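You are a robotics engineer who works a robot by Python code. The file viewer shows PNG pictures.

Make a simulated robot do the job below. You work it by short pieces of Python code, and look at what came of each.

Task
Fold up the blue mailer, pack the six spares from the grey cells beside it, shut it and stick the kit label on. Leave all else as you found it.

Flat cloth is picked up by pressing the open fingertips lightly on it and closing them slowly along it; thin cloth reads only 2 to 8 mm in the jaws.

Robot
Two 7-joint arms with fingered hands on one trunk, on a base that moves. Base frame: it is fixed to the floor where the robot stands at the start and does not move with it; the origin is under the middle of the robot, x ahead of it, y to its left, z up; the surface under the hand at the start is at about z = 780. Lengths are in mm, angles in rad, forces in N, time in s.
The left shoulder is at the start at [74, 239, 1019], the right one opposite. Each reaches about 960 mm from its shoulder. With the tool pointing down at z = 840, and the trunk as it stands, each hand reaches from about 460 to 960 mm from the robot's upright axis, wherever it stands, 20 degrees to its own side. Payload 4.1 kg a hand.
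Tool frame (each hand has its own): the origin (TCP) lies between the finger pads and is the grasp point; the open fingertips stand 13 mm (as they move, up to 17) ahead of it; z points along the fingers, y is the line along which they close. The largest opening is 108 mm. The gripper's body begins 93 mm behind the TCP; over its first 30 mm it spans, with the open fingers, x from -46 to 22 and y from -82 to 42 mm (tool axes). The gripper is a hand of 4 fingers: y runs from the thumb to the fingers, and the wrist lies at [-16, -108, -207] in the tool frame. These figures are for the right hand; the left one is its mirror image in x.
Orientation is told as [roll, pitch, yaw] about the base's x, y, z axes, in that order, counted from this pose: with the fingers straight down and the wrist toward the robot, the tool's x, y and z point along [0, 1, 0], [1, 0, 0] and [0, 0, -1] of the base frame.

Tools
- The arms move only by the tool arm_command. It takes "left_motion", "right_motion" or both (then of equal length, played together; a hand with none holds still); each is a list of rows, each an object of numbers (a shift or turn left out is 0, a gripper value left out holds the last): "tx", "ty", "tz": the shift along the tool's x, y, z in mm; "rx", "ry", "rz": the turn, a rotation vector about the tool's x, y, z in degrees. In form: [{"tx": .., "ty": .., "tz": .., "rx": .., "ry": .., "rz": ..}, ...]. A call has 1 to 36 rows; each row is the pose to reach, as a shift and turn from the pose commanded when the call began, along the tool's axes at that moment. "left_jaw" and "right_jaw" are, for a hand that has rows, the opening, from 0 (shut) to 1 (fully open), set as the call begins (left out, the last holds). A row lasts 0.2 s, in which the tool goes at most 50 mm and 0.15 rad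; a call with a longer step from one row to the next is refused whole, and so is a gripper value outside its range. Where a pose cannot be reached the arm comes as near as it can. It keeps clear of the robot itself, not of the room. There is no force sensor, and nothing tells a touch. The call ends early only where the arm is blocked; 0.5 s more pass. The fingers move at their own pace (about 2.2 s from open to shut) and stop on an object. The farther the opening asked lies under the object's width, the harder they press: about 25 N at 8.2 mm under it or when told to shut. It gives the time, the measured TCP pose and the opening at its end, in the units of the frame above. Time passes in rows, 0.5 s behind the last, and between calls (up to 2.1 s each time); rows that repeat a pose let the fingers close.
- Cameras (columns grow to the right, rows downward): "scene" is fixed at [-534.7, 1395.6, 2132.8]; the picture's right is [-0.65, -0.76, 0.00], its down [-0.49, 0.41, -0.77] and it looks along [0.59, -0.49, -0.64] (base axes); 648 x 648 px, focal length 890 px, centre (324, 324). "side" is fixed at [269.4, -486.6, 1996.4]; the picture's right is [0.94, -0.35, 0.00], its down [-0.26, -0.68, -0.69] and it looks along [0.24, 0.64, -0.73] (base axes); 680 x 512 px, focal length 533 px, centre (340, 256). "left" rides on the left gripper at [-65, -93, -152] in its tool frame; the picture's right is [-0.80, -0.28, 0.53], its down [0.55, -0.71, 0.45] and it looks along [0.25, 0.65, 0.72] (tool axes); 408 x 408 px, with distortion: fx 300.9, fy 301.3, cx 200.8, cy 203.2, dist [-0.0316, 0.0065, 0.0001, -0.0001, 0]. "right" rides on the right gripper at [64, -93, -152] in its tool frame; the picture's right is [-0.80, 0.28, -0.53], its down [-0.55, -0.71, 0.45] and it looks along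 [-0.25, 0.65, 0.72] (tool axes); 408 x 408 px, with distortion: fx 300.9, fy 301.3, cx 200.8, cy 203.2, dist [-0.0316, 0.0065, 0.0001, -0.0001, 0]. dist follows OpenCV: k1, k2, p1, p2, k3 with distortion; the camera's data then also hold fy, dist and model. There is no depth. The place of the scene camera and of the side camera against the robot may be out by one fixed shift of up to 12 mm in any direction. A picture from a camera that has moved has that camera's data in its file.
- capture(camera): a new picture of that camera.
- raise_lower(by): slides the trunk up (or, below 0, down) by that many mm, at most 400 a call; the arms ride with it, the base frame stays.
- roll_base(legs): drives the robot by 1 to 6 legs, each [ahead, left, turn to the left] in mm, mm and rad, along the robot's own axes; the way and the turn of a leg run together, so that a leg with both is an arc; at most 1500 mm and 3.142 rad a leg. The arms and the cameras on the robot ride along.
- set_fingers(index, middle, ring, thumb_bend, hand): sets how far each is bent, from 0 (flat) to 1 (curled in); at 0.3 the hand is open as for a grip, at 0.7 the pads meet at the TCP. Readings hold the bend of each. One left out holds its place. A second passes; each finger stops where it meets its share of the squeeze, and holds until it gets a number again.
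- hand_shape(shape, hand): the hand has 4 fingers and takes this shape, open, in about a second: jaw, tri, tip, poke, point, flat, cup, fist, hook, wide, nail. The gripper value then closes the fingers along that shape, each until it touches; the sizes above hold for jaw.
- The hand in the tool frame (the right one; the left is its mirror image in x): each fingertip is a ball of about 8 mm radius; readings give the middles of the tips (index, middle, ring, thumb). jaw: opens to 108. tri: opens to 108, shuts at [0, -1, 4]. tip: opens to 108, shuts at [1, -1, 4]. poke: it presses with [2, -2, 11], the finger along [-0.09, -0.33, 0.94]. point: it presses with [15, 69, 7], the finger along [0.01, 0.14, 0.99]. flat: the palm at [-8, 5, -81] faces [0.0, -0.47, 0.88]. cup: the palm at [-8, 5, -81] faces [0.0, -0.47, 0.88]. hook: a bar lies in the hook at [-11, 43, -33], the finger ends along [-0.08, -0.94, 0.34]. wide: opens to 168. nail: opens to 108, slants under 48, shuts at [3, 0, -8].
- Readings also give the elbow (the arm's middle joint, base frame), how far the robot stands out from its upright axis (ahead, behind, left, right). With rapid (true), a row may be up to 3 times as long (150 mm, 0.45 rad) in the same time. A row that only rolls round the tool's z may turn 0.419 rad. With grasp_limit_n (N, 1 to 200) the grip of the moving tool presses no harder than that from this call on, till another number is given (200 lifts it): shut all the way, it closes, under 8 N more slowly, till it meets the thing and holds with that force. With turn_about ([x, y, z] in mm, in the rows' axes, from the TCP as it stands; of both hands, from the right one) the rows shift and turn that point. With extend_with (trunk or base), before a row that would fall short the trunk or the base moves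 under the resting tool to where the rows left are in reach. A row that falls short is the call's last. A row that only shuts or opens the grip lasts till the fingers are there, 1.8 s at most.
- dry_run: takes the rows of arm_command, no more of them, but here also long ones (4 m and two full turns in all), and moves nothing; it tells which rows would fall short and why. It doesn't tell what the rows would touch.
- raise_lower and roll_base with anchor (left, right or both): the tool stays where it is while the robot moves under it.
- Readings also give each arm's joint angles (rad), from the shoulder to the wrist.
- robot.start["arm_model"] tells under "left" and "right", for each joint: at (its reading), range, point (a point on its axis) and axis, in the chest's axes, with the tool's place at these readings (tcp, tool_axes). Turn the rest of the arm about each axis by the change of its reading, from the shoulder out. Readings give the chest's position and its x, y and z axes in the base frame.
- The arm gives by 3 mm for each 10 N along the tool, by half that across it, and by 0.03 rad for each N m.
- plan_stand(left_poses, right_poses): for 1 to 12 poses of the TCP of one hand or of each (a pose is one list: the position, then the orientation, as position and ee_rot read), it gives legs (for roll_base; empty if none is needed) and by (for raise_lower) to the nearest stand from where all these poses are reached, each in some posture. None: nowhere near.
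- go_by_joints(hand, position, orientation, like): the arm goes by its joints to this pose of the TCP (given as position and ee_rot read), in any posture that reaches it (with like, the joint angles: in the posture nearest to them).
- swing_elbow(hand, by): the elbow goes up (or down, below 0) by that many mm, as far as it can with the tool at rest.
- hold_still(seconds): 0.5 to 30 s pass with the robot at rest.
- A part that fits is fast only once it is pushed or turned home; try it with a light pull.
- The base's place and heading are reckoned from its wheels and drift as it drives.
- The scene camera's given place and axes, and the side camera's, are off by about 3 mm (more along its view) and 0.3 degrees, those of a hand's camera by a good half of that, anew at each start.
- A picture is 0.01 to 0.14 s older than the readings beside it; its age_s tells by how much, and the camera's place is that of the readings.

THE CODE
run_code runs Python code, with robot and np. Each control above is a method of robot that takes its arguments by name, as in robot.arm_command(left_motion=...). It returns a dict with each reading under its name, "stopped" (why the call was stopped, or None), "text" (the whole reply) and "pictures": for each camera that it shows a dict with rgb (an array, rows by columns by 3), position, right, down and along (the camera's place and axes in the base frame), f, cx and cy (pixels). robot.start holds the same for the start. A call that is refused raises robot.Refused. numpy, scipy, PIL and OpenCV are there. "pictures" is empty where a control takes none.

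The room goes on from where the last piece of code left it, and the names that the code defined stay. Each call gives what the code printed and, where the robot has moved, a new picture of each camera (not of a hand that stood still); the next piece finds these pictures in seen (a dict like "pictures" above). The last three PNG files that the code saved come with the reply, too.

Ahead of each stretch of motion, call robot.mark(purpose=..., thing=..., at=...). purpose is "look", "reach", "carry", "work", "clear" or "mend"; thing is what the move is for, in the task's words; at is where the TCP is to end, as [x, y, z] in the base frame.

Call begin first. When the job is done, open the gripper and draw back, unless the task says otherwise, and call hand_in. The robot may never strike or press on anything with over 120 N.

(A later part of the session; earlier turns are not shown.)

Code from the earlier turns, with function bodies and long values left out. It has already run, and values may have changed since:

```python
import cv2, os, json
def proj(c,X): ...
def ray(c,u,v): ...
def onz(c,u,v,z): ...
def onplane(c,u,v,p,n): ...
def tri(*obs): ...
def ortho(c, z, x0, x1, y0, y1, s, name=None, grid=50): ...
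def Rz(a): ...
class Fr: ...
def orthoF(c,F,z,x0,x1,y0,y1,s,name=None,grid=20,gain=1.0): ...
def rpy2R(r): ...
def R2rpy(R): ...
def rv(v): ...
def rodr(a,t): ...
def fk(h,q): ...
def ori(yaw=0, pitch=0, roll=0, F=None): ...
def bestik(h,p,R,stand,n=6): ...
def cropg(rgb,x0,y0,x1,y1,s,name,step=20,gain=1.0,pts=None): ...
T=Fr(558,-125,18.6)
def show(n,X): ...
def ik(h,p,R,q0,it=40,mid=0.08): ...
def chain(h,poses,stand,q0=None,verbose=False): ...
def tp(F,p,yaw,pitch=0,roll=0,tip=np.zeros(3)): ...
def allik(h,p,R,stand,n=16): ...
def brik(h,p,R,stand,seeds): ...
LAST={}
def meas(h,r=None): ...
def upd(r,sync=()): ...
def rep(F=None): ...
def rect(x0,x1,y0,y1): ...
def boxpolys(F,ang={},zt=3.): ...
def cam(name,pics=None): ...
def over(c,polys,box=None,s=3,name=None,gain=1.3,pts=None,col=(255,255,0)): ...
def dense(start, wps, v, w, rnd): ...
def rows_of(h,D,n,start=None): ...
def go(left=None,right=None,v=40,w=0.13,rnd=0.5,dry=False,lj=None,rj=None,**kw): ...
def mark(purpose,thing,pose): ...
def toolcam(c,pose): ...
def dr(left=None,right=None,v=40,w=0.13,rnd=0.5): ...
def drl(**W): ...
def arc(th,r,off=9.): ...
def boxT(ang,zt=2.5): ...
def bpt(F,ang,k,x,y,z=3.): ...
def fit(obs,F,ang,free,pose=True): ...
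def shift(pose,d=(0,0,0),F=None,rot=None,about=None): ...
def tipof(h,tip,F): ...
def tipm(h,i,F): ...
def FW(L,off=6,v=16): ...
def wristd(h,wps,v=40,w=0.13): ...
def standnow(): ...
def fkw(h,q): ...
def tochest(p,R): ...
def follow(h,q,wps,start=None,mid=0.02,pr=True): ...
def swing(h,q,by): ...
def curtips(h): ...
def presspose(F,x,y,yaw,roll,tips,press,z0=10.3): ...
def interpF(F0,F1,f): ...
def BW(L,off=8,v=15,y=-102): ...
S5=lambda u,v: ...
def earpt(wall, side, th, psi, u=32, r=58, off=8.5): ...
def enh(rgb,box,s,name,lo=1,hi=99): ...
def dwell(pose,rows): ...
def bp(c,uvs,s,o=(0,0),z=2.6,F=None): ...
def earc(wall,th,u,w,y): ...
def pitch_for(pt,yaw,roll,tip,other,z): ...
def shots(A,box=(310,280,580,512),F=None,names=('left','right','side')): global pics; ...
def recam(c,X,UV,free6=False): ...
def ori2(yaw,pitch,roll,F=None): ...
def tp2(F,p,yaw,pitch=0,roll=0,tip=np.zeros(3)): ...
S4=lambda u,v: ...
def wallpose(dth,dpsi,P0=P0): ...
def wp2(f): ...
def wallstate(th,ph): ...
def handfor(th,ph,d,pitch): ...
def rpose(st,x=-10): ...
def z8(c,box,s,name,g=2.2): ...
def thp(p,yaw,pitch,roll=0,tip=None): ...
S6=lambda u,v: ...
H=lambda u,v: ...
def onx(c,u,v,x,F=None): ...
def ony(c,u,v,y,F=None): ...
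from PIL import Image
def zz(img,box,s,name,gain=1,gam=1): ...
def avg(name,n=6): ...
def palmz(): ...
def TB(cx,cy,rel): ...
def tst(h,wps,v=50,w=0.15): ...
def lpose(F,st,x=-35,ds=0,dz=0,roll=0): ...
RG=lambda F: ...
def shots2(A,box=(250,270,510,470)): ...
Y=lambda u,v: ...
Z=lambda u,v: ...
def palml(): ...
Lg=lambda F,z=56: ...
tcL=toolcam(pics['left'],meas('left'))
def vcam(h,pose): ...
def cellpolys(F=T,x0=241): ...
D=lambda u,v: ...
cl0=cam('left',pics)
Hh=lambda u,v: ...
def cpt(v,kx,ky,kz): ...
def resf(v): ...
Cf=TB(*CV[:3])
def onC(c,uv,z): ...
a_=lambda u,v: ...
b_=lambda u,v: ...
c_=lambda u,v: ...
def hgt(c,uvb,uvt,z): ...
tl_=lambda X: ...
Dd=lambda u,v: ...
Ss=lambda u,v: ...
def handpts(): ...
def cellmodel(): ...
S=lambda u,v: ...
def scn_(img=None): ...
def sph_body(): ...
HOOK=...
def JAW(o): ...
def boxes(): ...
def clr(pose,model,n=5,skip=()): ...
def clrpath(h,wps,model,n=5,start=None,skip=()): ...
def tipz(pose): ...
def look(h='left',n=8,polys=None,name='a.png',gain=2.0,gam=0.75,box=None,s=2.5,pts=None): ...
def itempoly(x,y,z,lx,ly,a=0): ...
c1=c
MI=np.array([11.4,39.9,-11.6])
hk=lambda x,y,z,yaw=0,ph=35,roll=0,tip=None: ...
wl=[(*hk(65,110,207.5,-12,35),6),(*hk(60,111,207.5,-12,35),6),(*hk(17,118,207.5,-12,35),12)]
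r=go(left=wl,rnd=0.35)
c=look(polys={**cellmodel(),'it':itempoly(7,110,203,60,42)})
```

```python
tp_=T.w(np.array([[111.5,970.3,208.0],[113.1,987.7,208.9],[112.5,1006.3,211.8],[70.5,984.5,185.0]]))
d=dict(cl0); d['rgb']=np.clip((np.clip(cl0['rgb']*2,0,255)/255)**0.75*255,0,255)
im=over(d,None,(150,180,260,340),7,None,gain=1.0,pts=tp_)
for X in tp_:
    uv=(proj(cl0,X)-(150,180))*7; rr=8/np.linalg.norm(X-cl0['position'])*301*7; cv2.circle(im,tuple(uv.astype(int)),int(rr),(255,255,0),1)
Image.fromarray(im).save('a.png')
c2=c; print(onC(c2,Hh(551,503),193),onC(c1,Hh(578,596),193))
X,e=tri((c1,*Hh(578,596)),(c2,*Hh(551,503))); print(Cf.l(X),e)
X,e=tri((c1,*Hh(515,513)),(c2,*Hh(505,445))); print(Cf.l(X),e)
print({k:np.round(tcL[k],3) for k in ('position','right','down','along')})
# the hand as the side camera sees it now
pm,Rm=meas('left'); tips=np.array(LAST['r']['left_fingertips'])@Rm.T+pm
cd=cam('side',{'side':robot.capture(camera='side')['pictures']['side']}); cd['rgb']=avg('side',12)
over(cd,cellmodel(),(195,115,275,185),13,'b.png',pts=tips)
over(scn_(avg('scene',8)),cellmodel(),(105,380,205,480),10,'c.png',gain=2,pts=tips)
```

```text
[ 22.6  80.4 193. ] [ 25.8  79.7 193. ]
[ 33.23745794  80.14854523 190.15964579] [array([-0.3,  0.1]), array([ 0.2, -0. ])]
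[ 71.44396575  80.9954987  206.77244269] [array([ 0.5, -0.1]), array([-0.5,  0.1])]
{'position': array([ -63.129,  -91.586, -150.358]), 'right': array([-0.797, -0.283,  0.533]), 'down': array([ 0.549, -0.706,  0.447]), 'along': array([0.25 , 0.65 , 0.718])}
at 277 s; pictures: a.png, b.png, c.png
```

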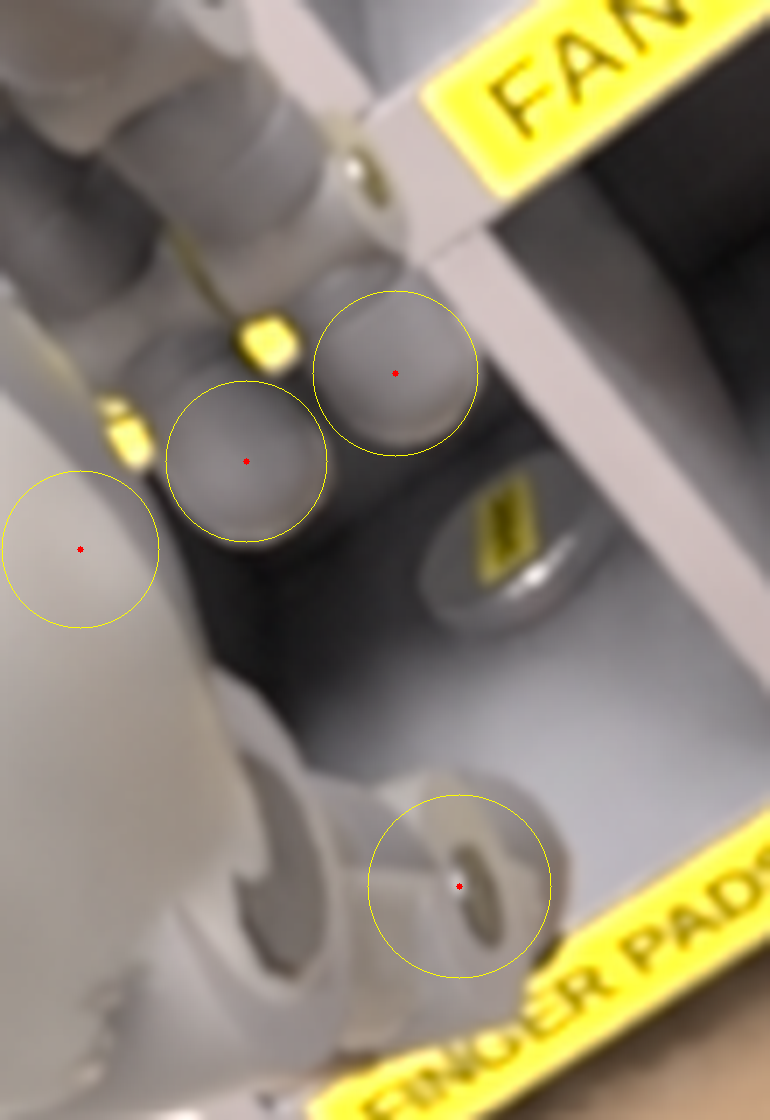

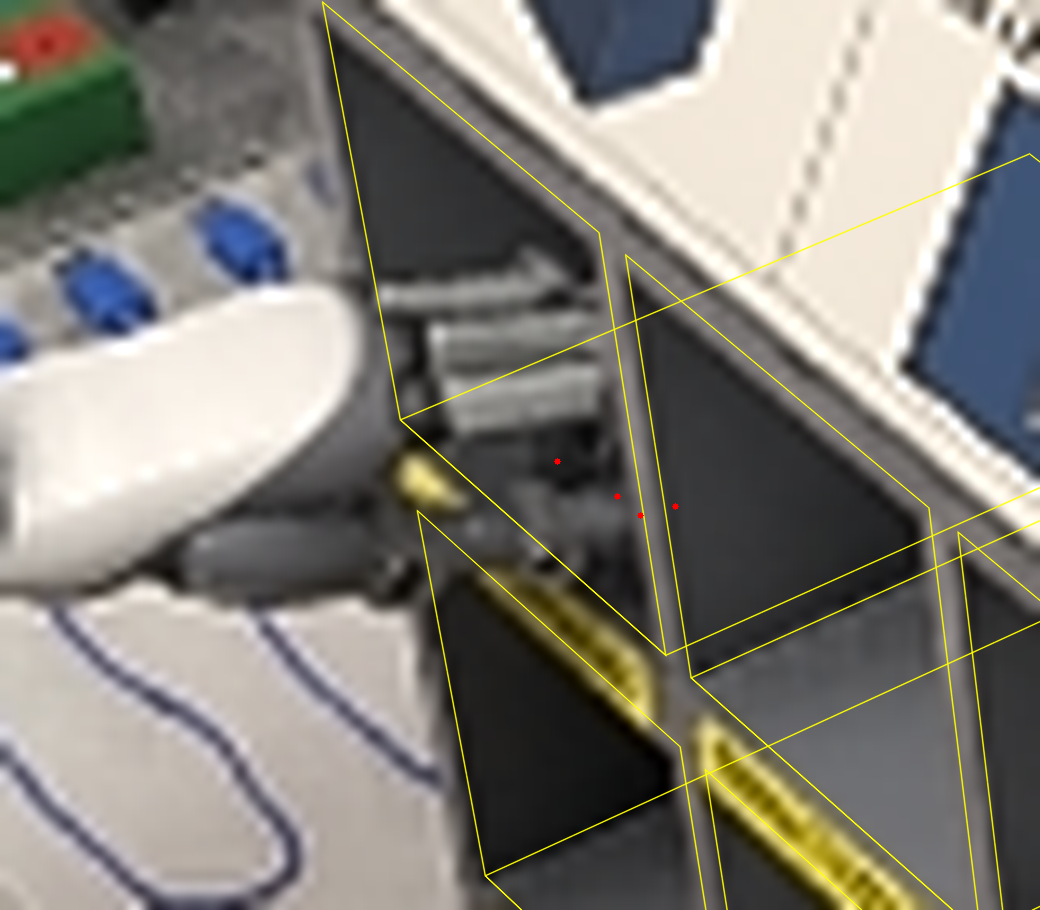

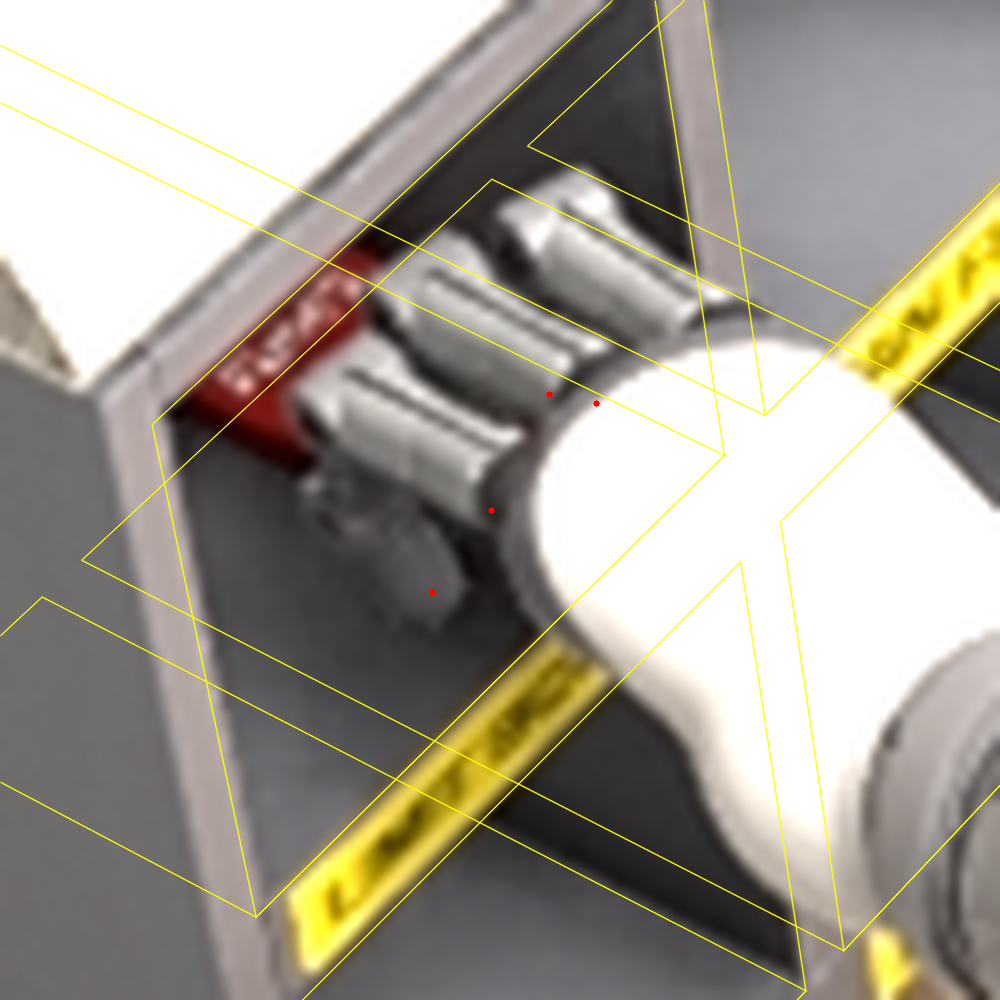

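```python
wl=[(*hk(22,117,215,-12,35),12),(*hk(62,111,215,-12,35),22),(*hk(67,110,211,-12,35),10),(*hk(67,110,203.5,-12,35),5)]
mark('mend','spare: press the fingertip on the red packet',wl[-1])
r=go(left=wl,rnd=0.35)
rep(Cf); print(r['left_fingertips'])
c=look(polys={**cellmodel(),'it':itempoly(57,102,201.5,60,42)})
```

```text
t 279.3 stopped None base [-85.2, 326.7, 0.167] chest z 1314.4
left tcp [ 37.8 104.7 177.1] err [-1.3  0.5  6. ] [-0.1 -0.6  0.3] gap 39.8 bend [0.43, 0.51, 0.58, 0.75] 
   tips [[69.2, 88.8, 217.3], [65.9, 110.4, 211.4], [60.9, 131.5, 210.4], [59.0, 87.9, 219.7]] 
   q [0.112, 0.585, 0.093, 1.703, 0.642, -0.572, -0.051]
right tcp [-269.  -616.5  191.7] err [-1.2  1.9  2.4] [-0.1 -0.1 -0. ] gap 54.9 bend [0.34, 0.36, 0.33, 0.42] 
   tips [[-227.8, -576.9, 199.6], [-221.0, -591.2, 198.5], [-207.2, -604.9, 203.6], [-277.9, -622.9, 185.6]] 
   q [-0.01, 0.986, -0.305, 2.37, 0.895, -0.93, 0.061]
[[-9.2, 51.0, -13.0], [11.3, 41.4, -12.6], [30.9, 33.3, -17.1], [-12.2, 44.4, -20.6]]
at 279 s; pictures: scene, left, side, a.png
```

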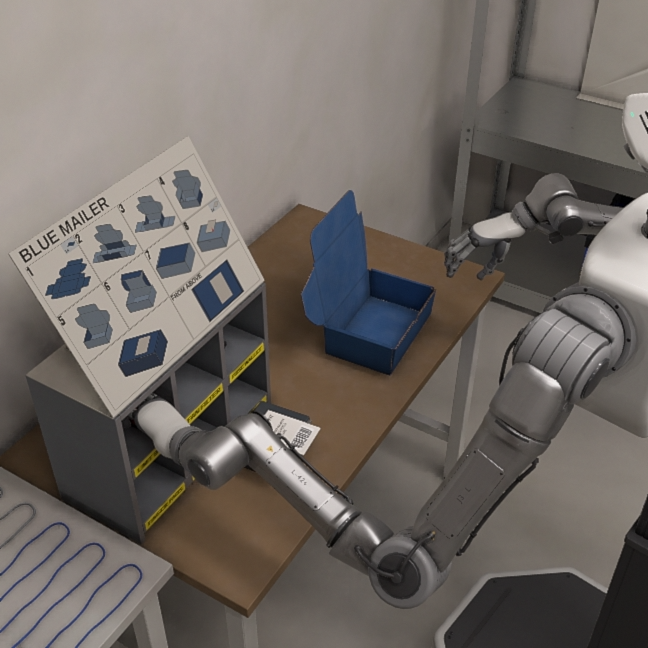

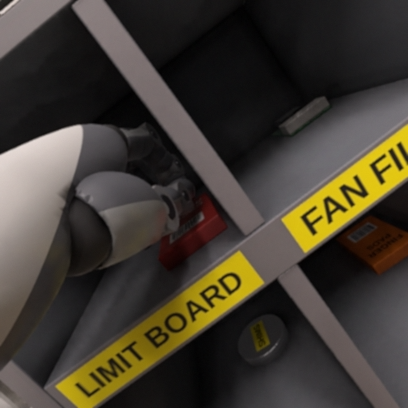

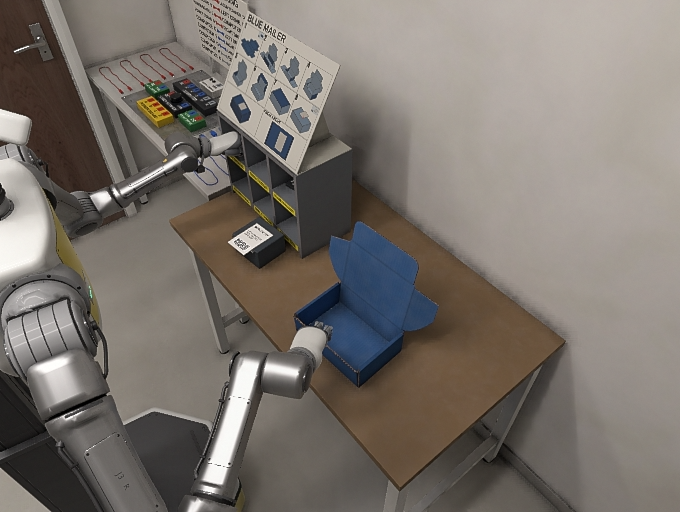

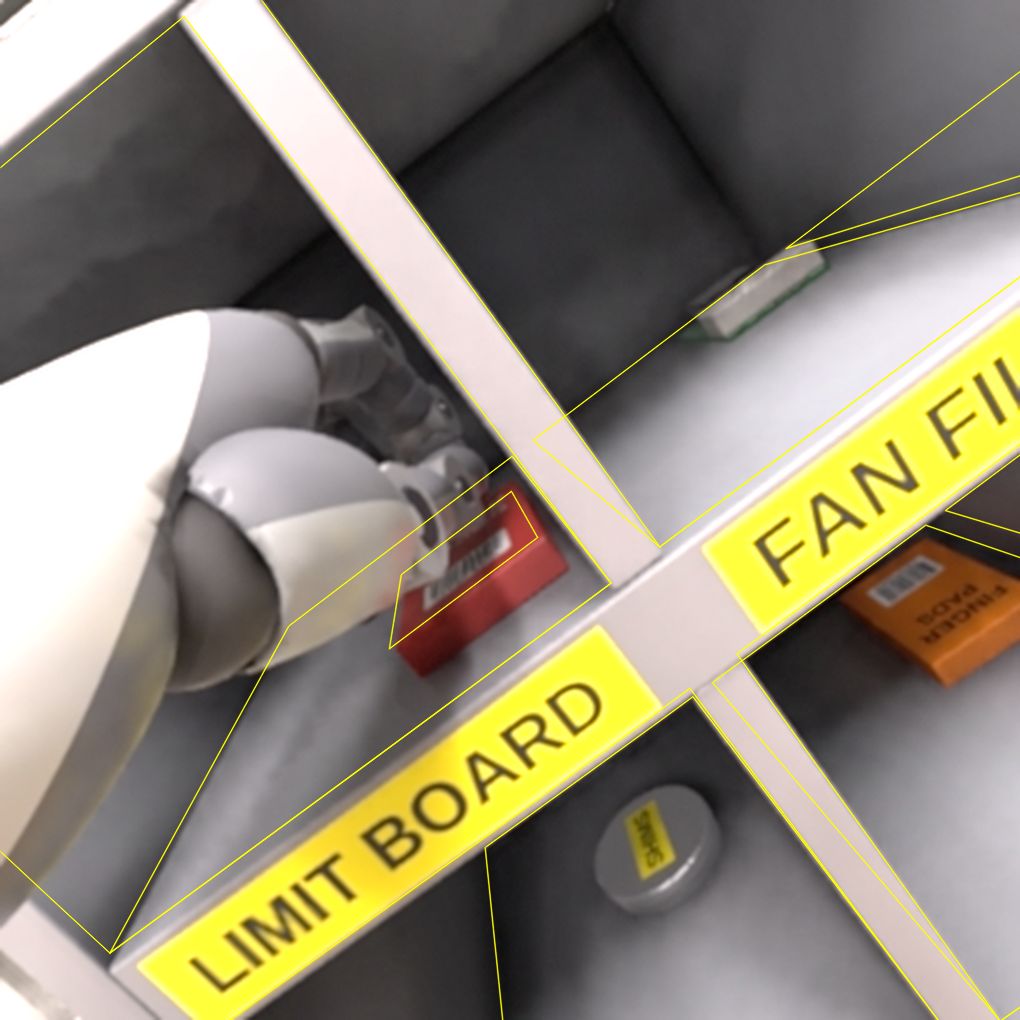

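```python
wl=[(*hk(66,110,216,-12,35),10),(*hk(42,119,222,-8,33),16)]
mark('mend','spare: stretch the fingers to press with the pads',wl[-1])
r=go(left=wl,rnd=0.35)
r=upd(robot.set_fingers(index=0.3,middle=0.3,ring=0.3,hand='left'))
rep(Cf); print(r['left_fingertips'])
c=look(polys={**cellmodel(),'it':itempoly(57,101,203,60,42)})
```

```text
t 282.0 stopped None base [-85.2, 326.6, 0.167] chest z 1314.6
left tcp [ 13.5 111.7 190.6] err [-0.   0.2  0.1] [ 0.1 -0.1 -0.2] gap 3.3 bend [0.43, 0.41, 0.5, 0.74] 
   tips [[49.9, 98.0, 216.6], [55.6, 115.7, 217.3], [45.2, 135.5, 217.0], [36.0, 97.6, 227.9]] 
   q [0.072, 0.546, 0.145, 1.822, 0.513, -0.703, 0.052]
right tcp [-268.4 -616.2  191.7] err [-0.6  2.2  2.4] [-0.1 -0.1 -0. ] gap 54.9 bend [0.34, 0.36, 0.33, 0.42] 
   tips [[-227.3, -576.6, 199.6], [-220.5, -590.8, 198.5], [-206.6, -604.6, 203.6], [-277.4, -622.5, 185.6]] 
   q [-0.012, 0.988, -0.304, 2.372, 0.895, -0.93, 0.063]
[[-8.3, 46.0, -1.1], [10.0, 49.0, 0.0], [28.1, 37.8, -6.8], [-10.7, 40.7, -18.0]]
at 282 s; pictures: scene, left, side, a.png
```

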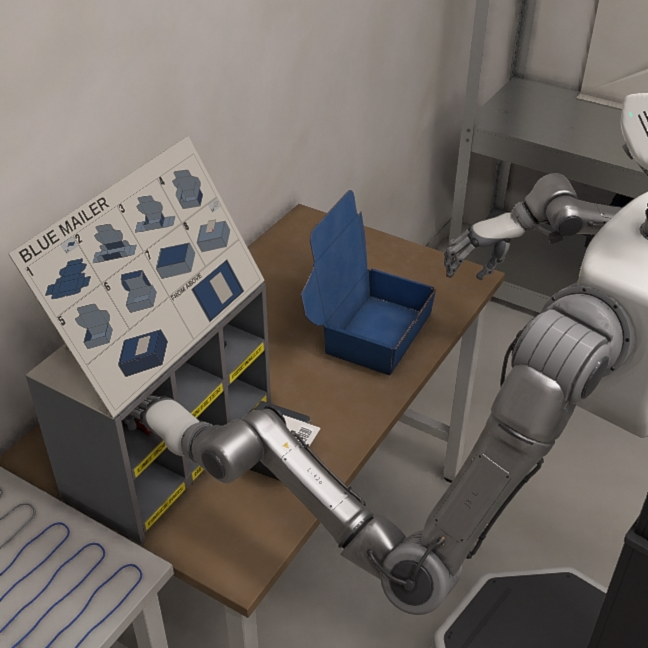

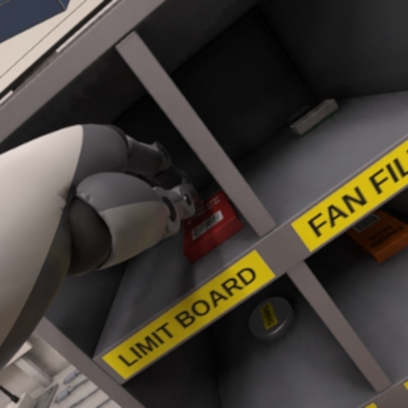

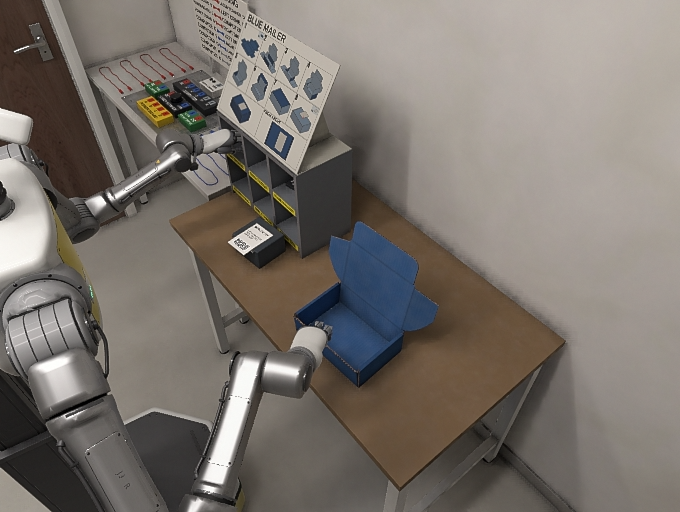

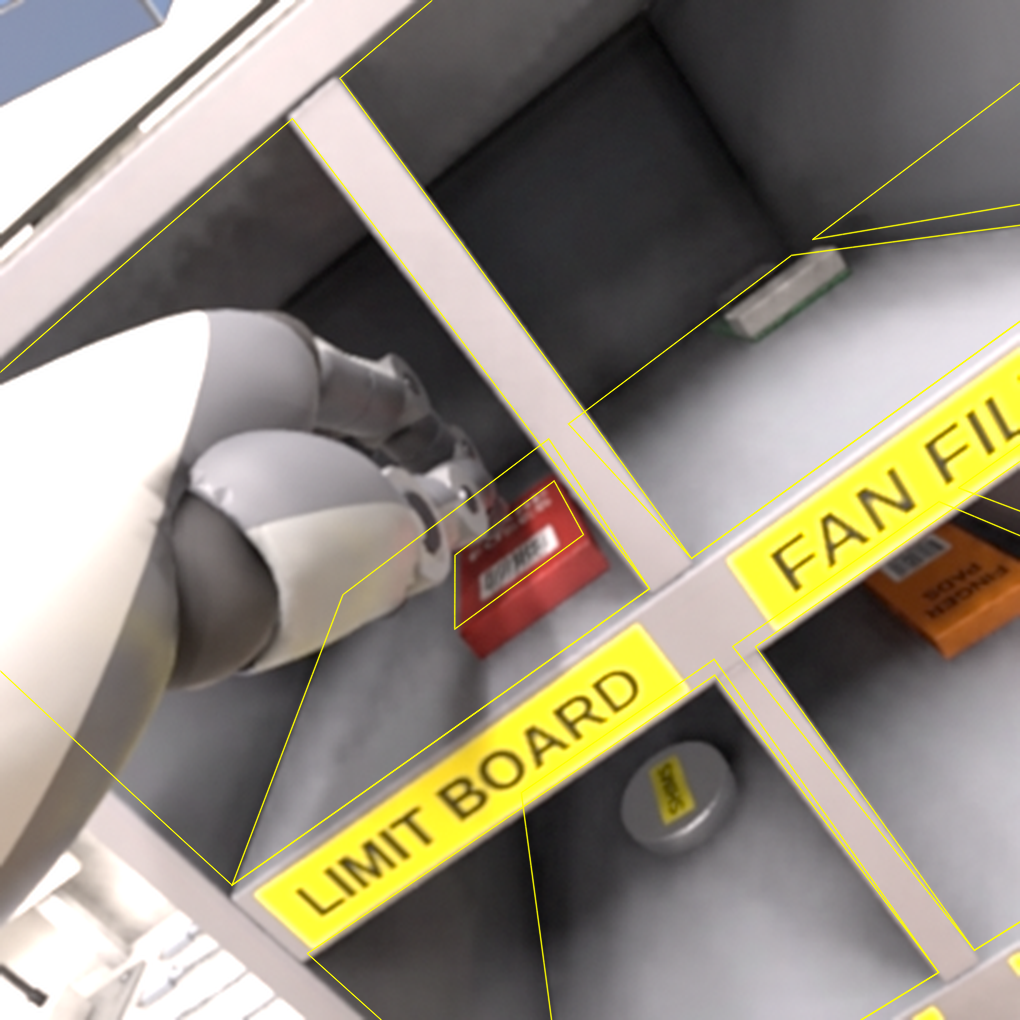

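```python
pm,Rm=meas('left'); t_=curtips('left'); print(((t_-pm)@Rm).round(1),Cf.l(t_).round(1))
c=look(polys=None,box=(110,120,260,270),s=7,gain=3,pts=t_)
```

```text
[[ -7.4  45.1  -1. ]
 [ 10.4  48.3  -0.1]
 [ 28.9  37.4  -7.1]
 [-10.   40.2 -18.5]] [[ 49.3  99.  216. ]
 [ 55.  116.1 217. ]
 [ 44.8 136.3 217. ]
 [ 35.4  98.4 228. ]]
at 282 s; pictures: scene, side, a.png
```

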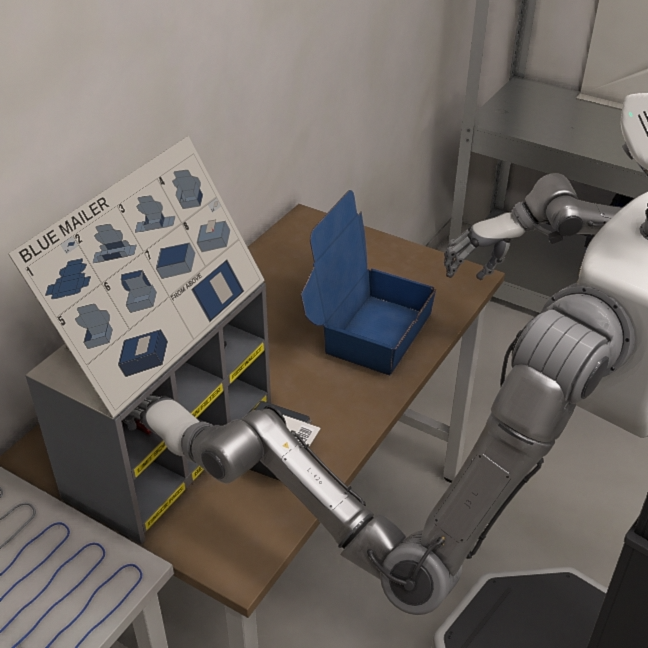

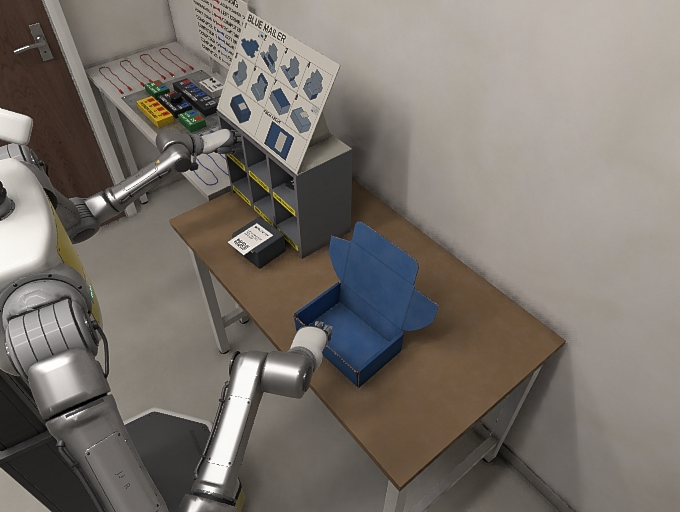

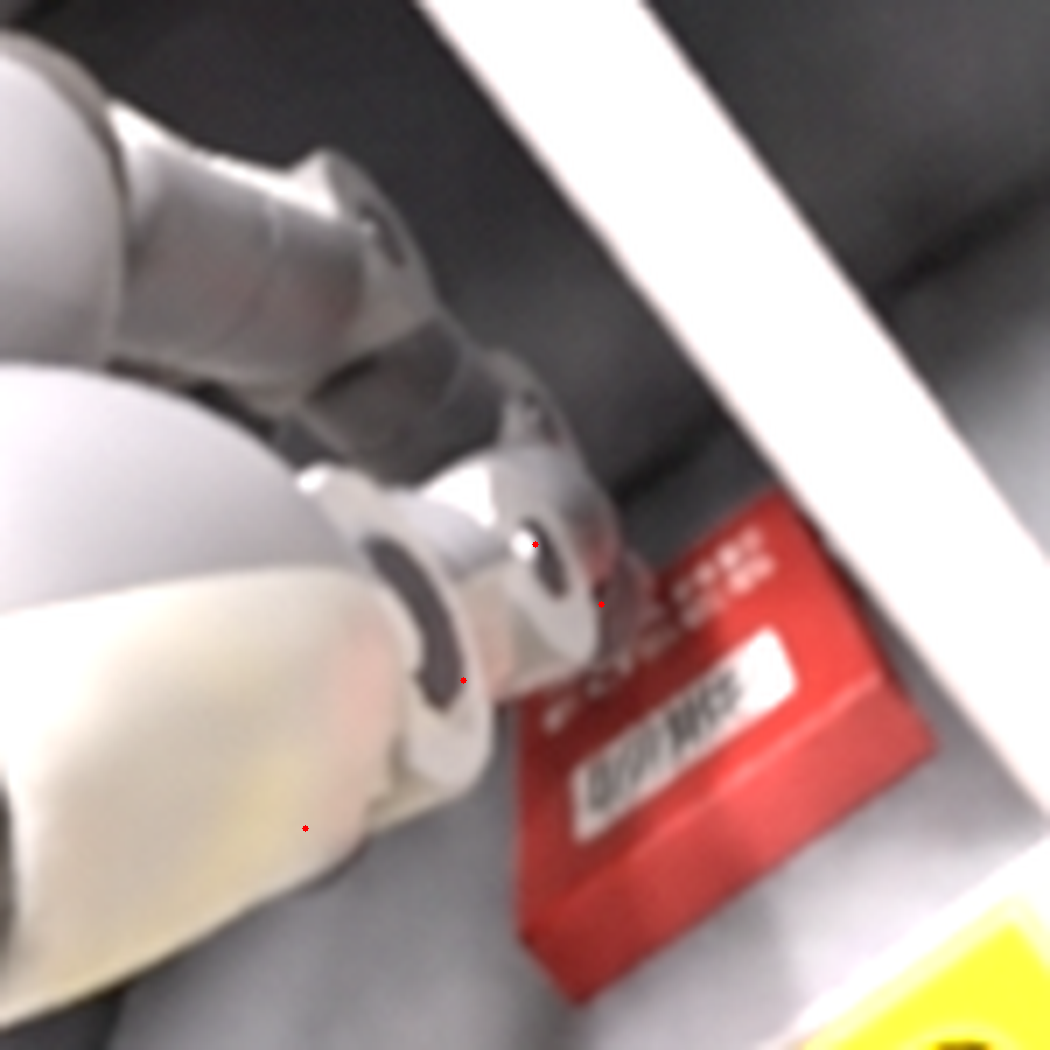

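```python
IM=np.array([1.2,47.1,-0.5])
hk=lambda x,y,z,yaw=0,ph=40,roll=0,tip=None: tp2(Cf,(x,y,z),yaw,ph,roll,IM if tip is None else tip)
HOOK=sph_body()+[('idx',-8,45.5,-1,8),('mid',10.2,48.6,0,8),('rng',28.5,37.6,-7,8),('tht',-10.4,40.5,-18.2,8),('pip',-10,61,-46,11),('pip',11,64,-46,11),('pip',31,60,-50,11),('dip',-9,55,-18,10),('dip',11,58,-17,10),('dip',30,50,-22,10),('thm',-11,-16,-82,17),('thm',-13,0,-61,14),('thi',-12,28,-32,10)]
wl=[(*hk(65,104,218,-8),14),(*hk(66,104,208,-8),6),(*hk(61,105,208,-8),6),(*hk(17,112,208,-8),12)]
print(clrpath('left',wl,HOOK))
mark('work','spare: draw the red packet to the shelf edge',wl[-1])
r=go(left=wl,rnd=0.35)
rep(Cf); print(r['left_fingertips'])
c=look(polys={**cellmodel(),'it':itempoly(8,109,203,60,42)})
over(scn_(avg('scene',8)),None,(105,370,255,500),7,'b.png',gain=1.6)
```

```text
[(5.9, 'f1', 'rng'), (10.3, 'wLM', 'pip'), (22.5, 'top', 'mcp'), (35.6, 'wLL', 'palm'), (114.8, 'back', 'mid')]
t 284.5 stopped None base [-85.2, 326.6, 0.167] chest z 1313.7
left tcp [-21.5 115.3 178.1] err [-3.  -0.5  0.8] [-0.2 -0.1 -0.2] gap 16.3 bend [0.28, 0.3, 0.3, 0.76] 
   tips [[29.4, 99.0, 217.3], [29.3, 118.6, 214.8], [29.6, 135.7, 217.7], [-3.4, 101.9, 219.8]] 
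   q [-0.049, 0.492, 0.176, 1.873, 0.553, -0.524, -0.03]
right tcp [-268.2 -616.3  191.6] err [-0.4  2.   2.3] [-0.1 -0.1 -0. ] gap 54.9 bend [0.34, 0.36, 0.33, 0.42] 
   tips [[-227.0, -576.7, 199.5], [-220.2, -591.0, 198.4], [-206.4, -604.7, 203.5], [-277.1, -622.7, 185.5]] 
   q [-0.01, 0.988, -0.304, 2.374, 0.897, -0.932, 0.063]
[[-9.0, 65.6, 4.1], [10.4, 61.8, 4.1], [27.3, 62.1, 0.4], [-10.9, 42.0, -19.0]]
at 284 s; pictures: scene, left, side, a.png, b.png
```

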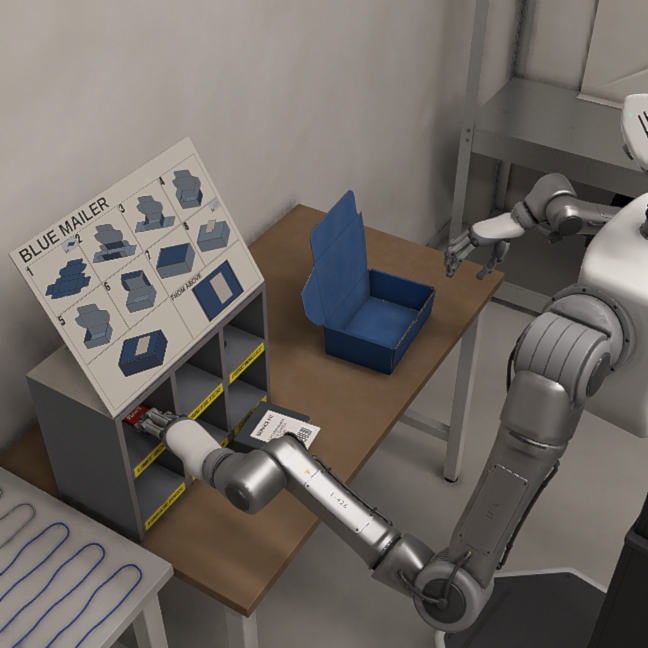

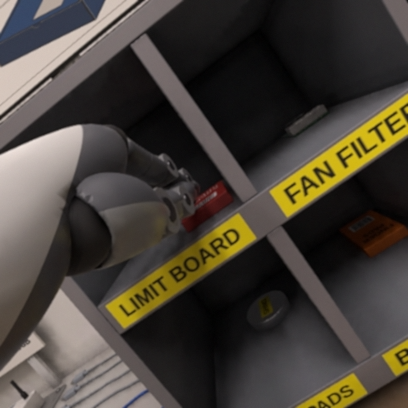

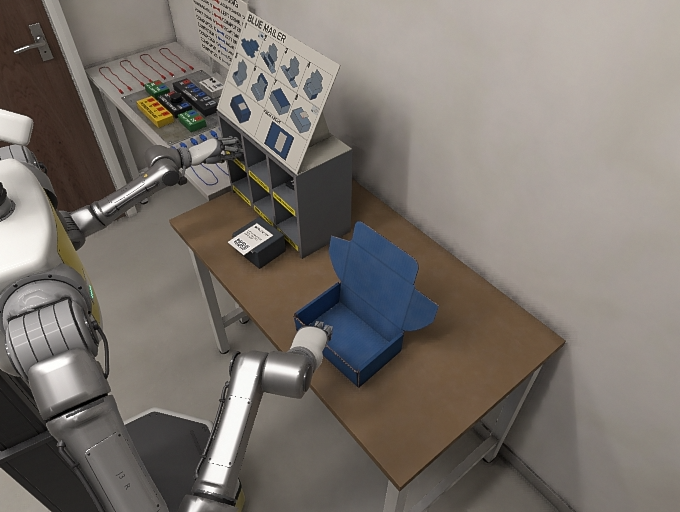

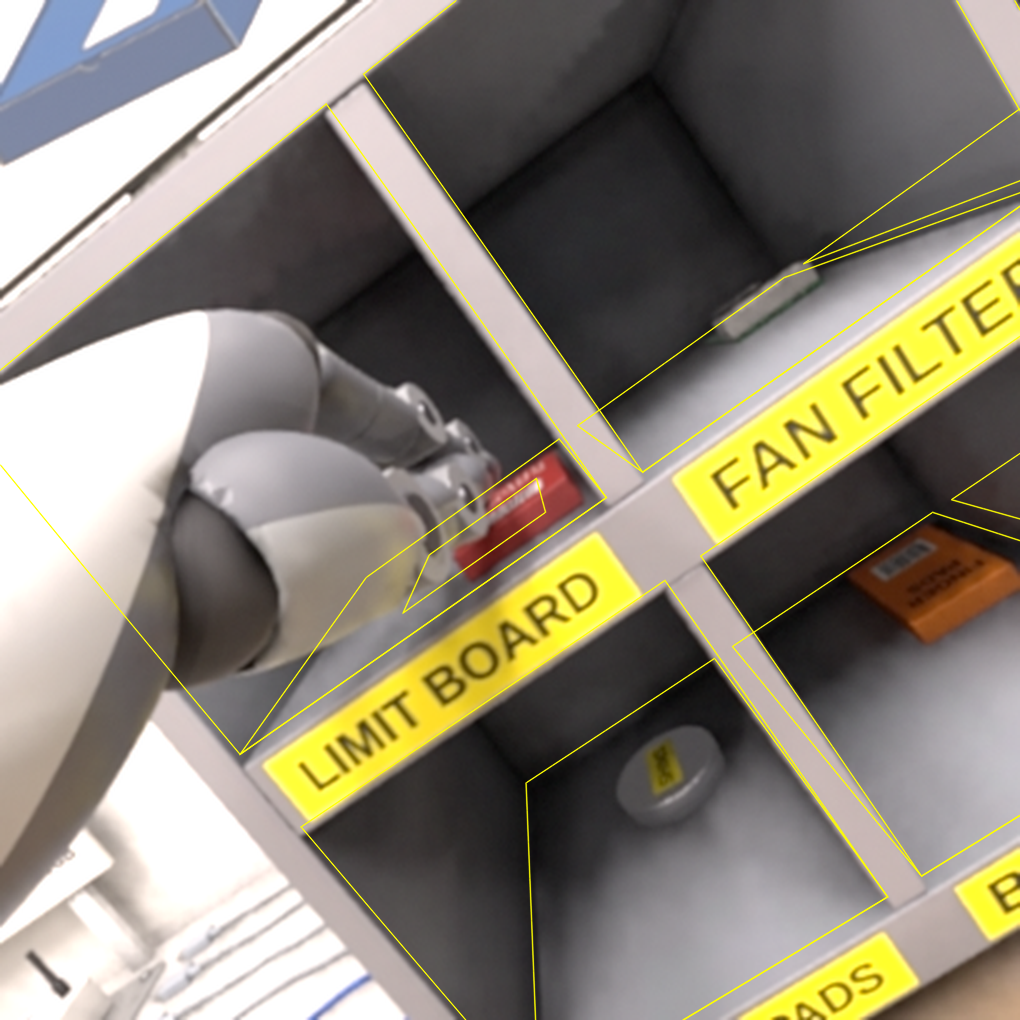

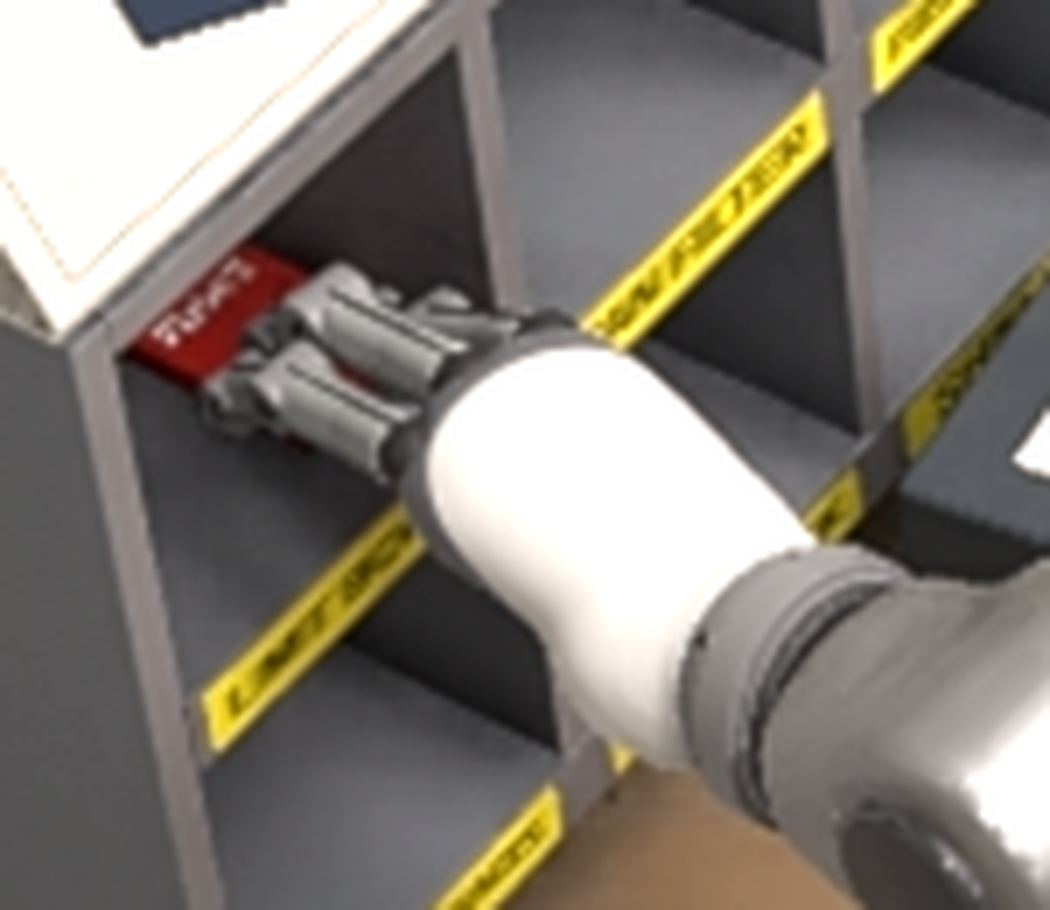

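```python
IM=np.array([0.7,63.7,4.1])
hk=lambda x,y,z,yaw=0,ph=33,roll=5,tip=None: tp2(Cf,(x,y,z),yaw,ph,roll,IM if tip is None else tip)
HOOK=sph_body()+[('idx',-9,65.6,4.1,8),('mid',10.4,61.8,4.1,8),('rng',27.3,62.1,0.4,8),('tht',-10.9,42,-19,8),('pip',-10,56,-38,11),('pip',11,67,-42,11),('pip',30,66,-46,11),('dip',-9,62,-15,10),('dip',11,64,-16,10),('dip',29,64,-19,10),('thm',-11,-16,-82,17),('thm',-13,0,-61,14),('thi',-12,28,-32,10)]
wl=[(*hk(63,106,217,-8),18),(*hk(66,105,213,-8),8),(*hk(66,105,207.5,-8),5)]
print(clrpath('left',wl,HOOK),tipz(wl[-1][:2]))
mark('mend','spare: press the pads on the red packet',wl[-1])
r=go(left=wl,rnd=0.35)
rep(Cf); print(r['left_fingertips'])
c=look(polys={**cellmodel(),'it':itempoly(57,101,203,60,42)})
```

```text
[(6.3, 'f1', 'mid'), (10.6, 'wLM', 'pip'), (29.0, 'top', 'mcp'), (41.0, 'wLL', 'palm'), (116.7, 'back', 'rng')] [[66.2, 95.1, 207.7], [65.8, 114.9, 207.3], [66.3, 131.5, 212.0], [33.8, 97.2, 214.0]]
t 286.2 stopped None base [-85.2, 326.6, 0.167] chest z 1313.8
left tcp [ 10.6 116.6 176.5] err [-0.6  1.9  0.2] [-0.1 -0.2  0.1] gap 15.5 bend [0.3, 0.3, 0.3, 0.76] 
   tips [[62.9, 98.9, 207.9], [65.1, 116.9, 207.7], [65.6, 133.5, 212.4], [31.9, 99.5, 213.8]] 
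   q [0.063, 0.515, 0.141, 1.808, 0.449, -0.679, -0.009]
right tcp [-268.6 -616.4  191.7] err [-0.8  2.   2.4] [-0.1 -0.1 -0. ] gap 54.9 bend [0.34, 0.36, 0.33, 0.42] 
   tips [[-227.5, -576.8, 199.6], [-220.7, -591.1, 198.5], [-206.8, -604.8, 203.6], [-277.6, -622.8, 185.6]] 
   q [-0.01, 0.988, -0.304, 2.374, 0.897, -0.932, 0.063]
[[-7.6, 63.0, 2.9], [10.4, 61.8, 4.1], [27.3, 62.1, 0.4], [-10.8, 40.7, -19.2]]
at 286 s; pictures: scene, left, side, a.png
```

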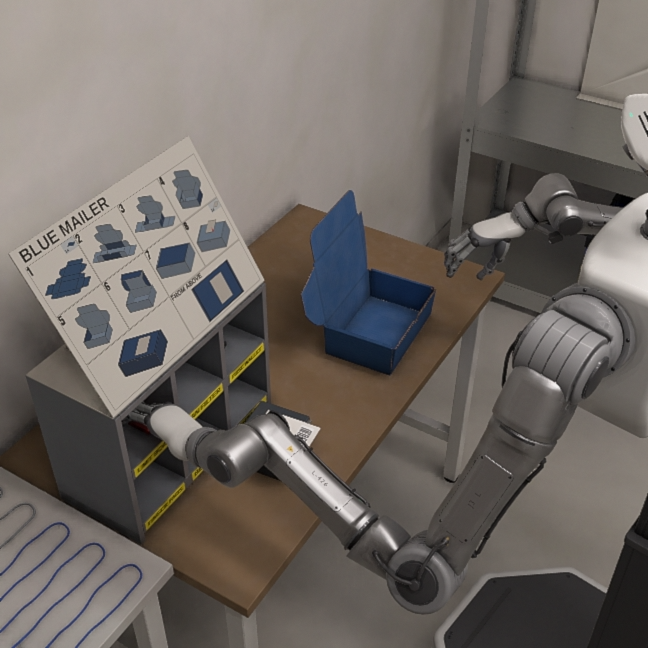

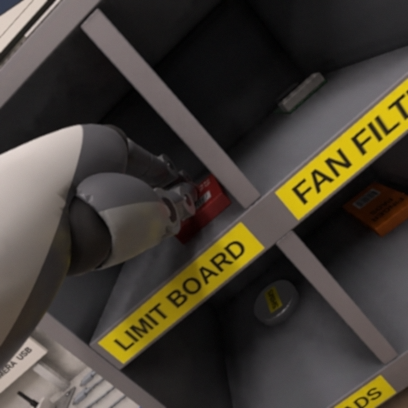

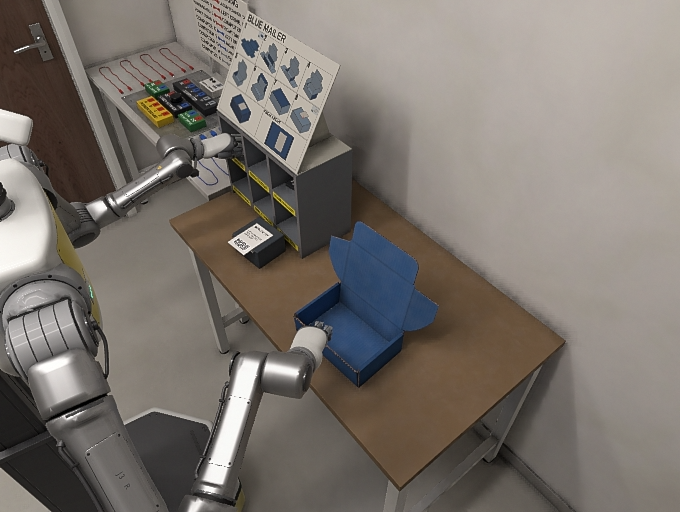

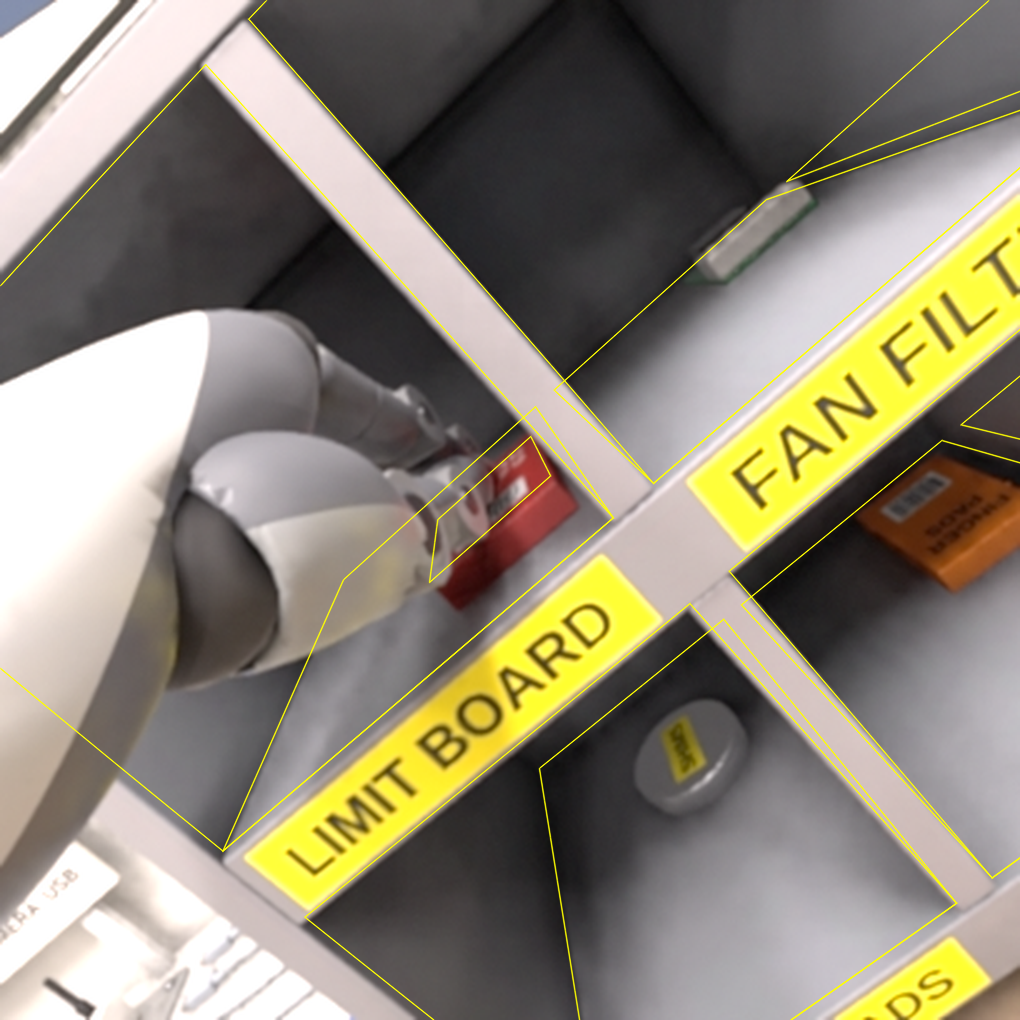

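```python
wl=[(*hk(66,103,204,-8),4),(*hk(62,104,204,-8),5),(*hk(36,108,204,-8),10)]
mark('work','spare: draw the red packet to the shelf edge',hk(17,111,204,-8))
r=go(left=wl,rnd=0.3)
rep(Cf); print(r['left_fingertips'])
c=look(polys={**cellmodel(),'it':itempoly(27,106,202,60,42)})
over(scn_(avg('scene',8)),None,(105,370,255,500),7,'b.png',gain=1.6)
```

```text
t 287.9 stopped None base [-85.2, 326.6, 0.167] chest z 1313.6
left tcp [-18.5 116.9 177. ] err [ 0.4 -0.8  4.2] [-0.1 -0.7  0. ] gap 15.5 bend [0.3, 0.3, 0.3, 0.76] 
   tips [[33.2, 100.2, 207.6], [36.6, 115.6, 207.5], [36.3, 133.8, 213.3], [3.2, 99.9, 215.2]] 
   q [-0.01, 0.51, 0.155, 1.885, 0.445, -0.675, 0.0]
right tcp [-268.9 -616.8  191.6] err [-1.   1.6  2.3] [-0.1 -0.1 -0. ] gap 54.9 bend [0.34, 0.36, 0.33, 0.42] 
   tips [[-227.7, -577.2, 199.5], [-220.9, -591.4, 198.4], [-207.1, -605.2, 203.5], [-277.8, -623.1, 185.5]] 
   q [-0.01, 0.988, -0.304, 2.372, 0.897, -0.932, 0.063]
[[-6.8, 61.9, 3.6], [8.9, 62.1, 5.5], [27.3, 62.1, 0.4], [-10.5, 41.6, -19.5]]
at 288 s; pictures: scene, left, side, a.png, b.png
```

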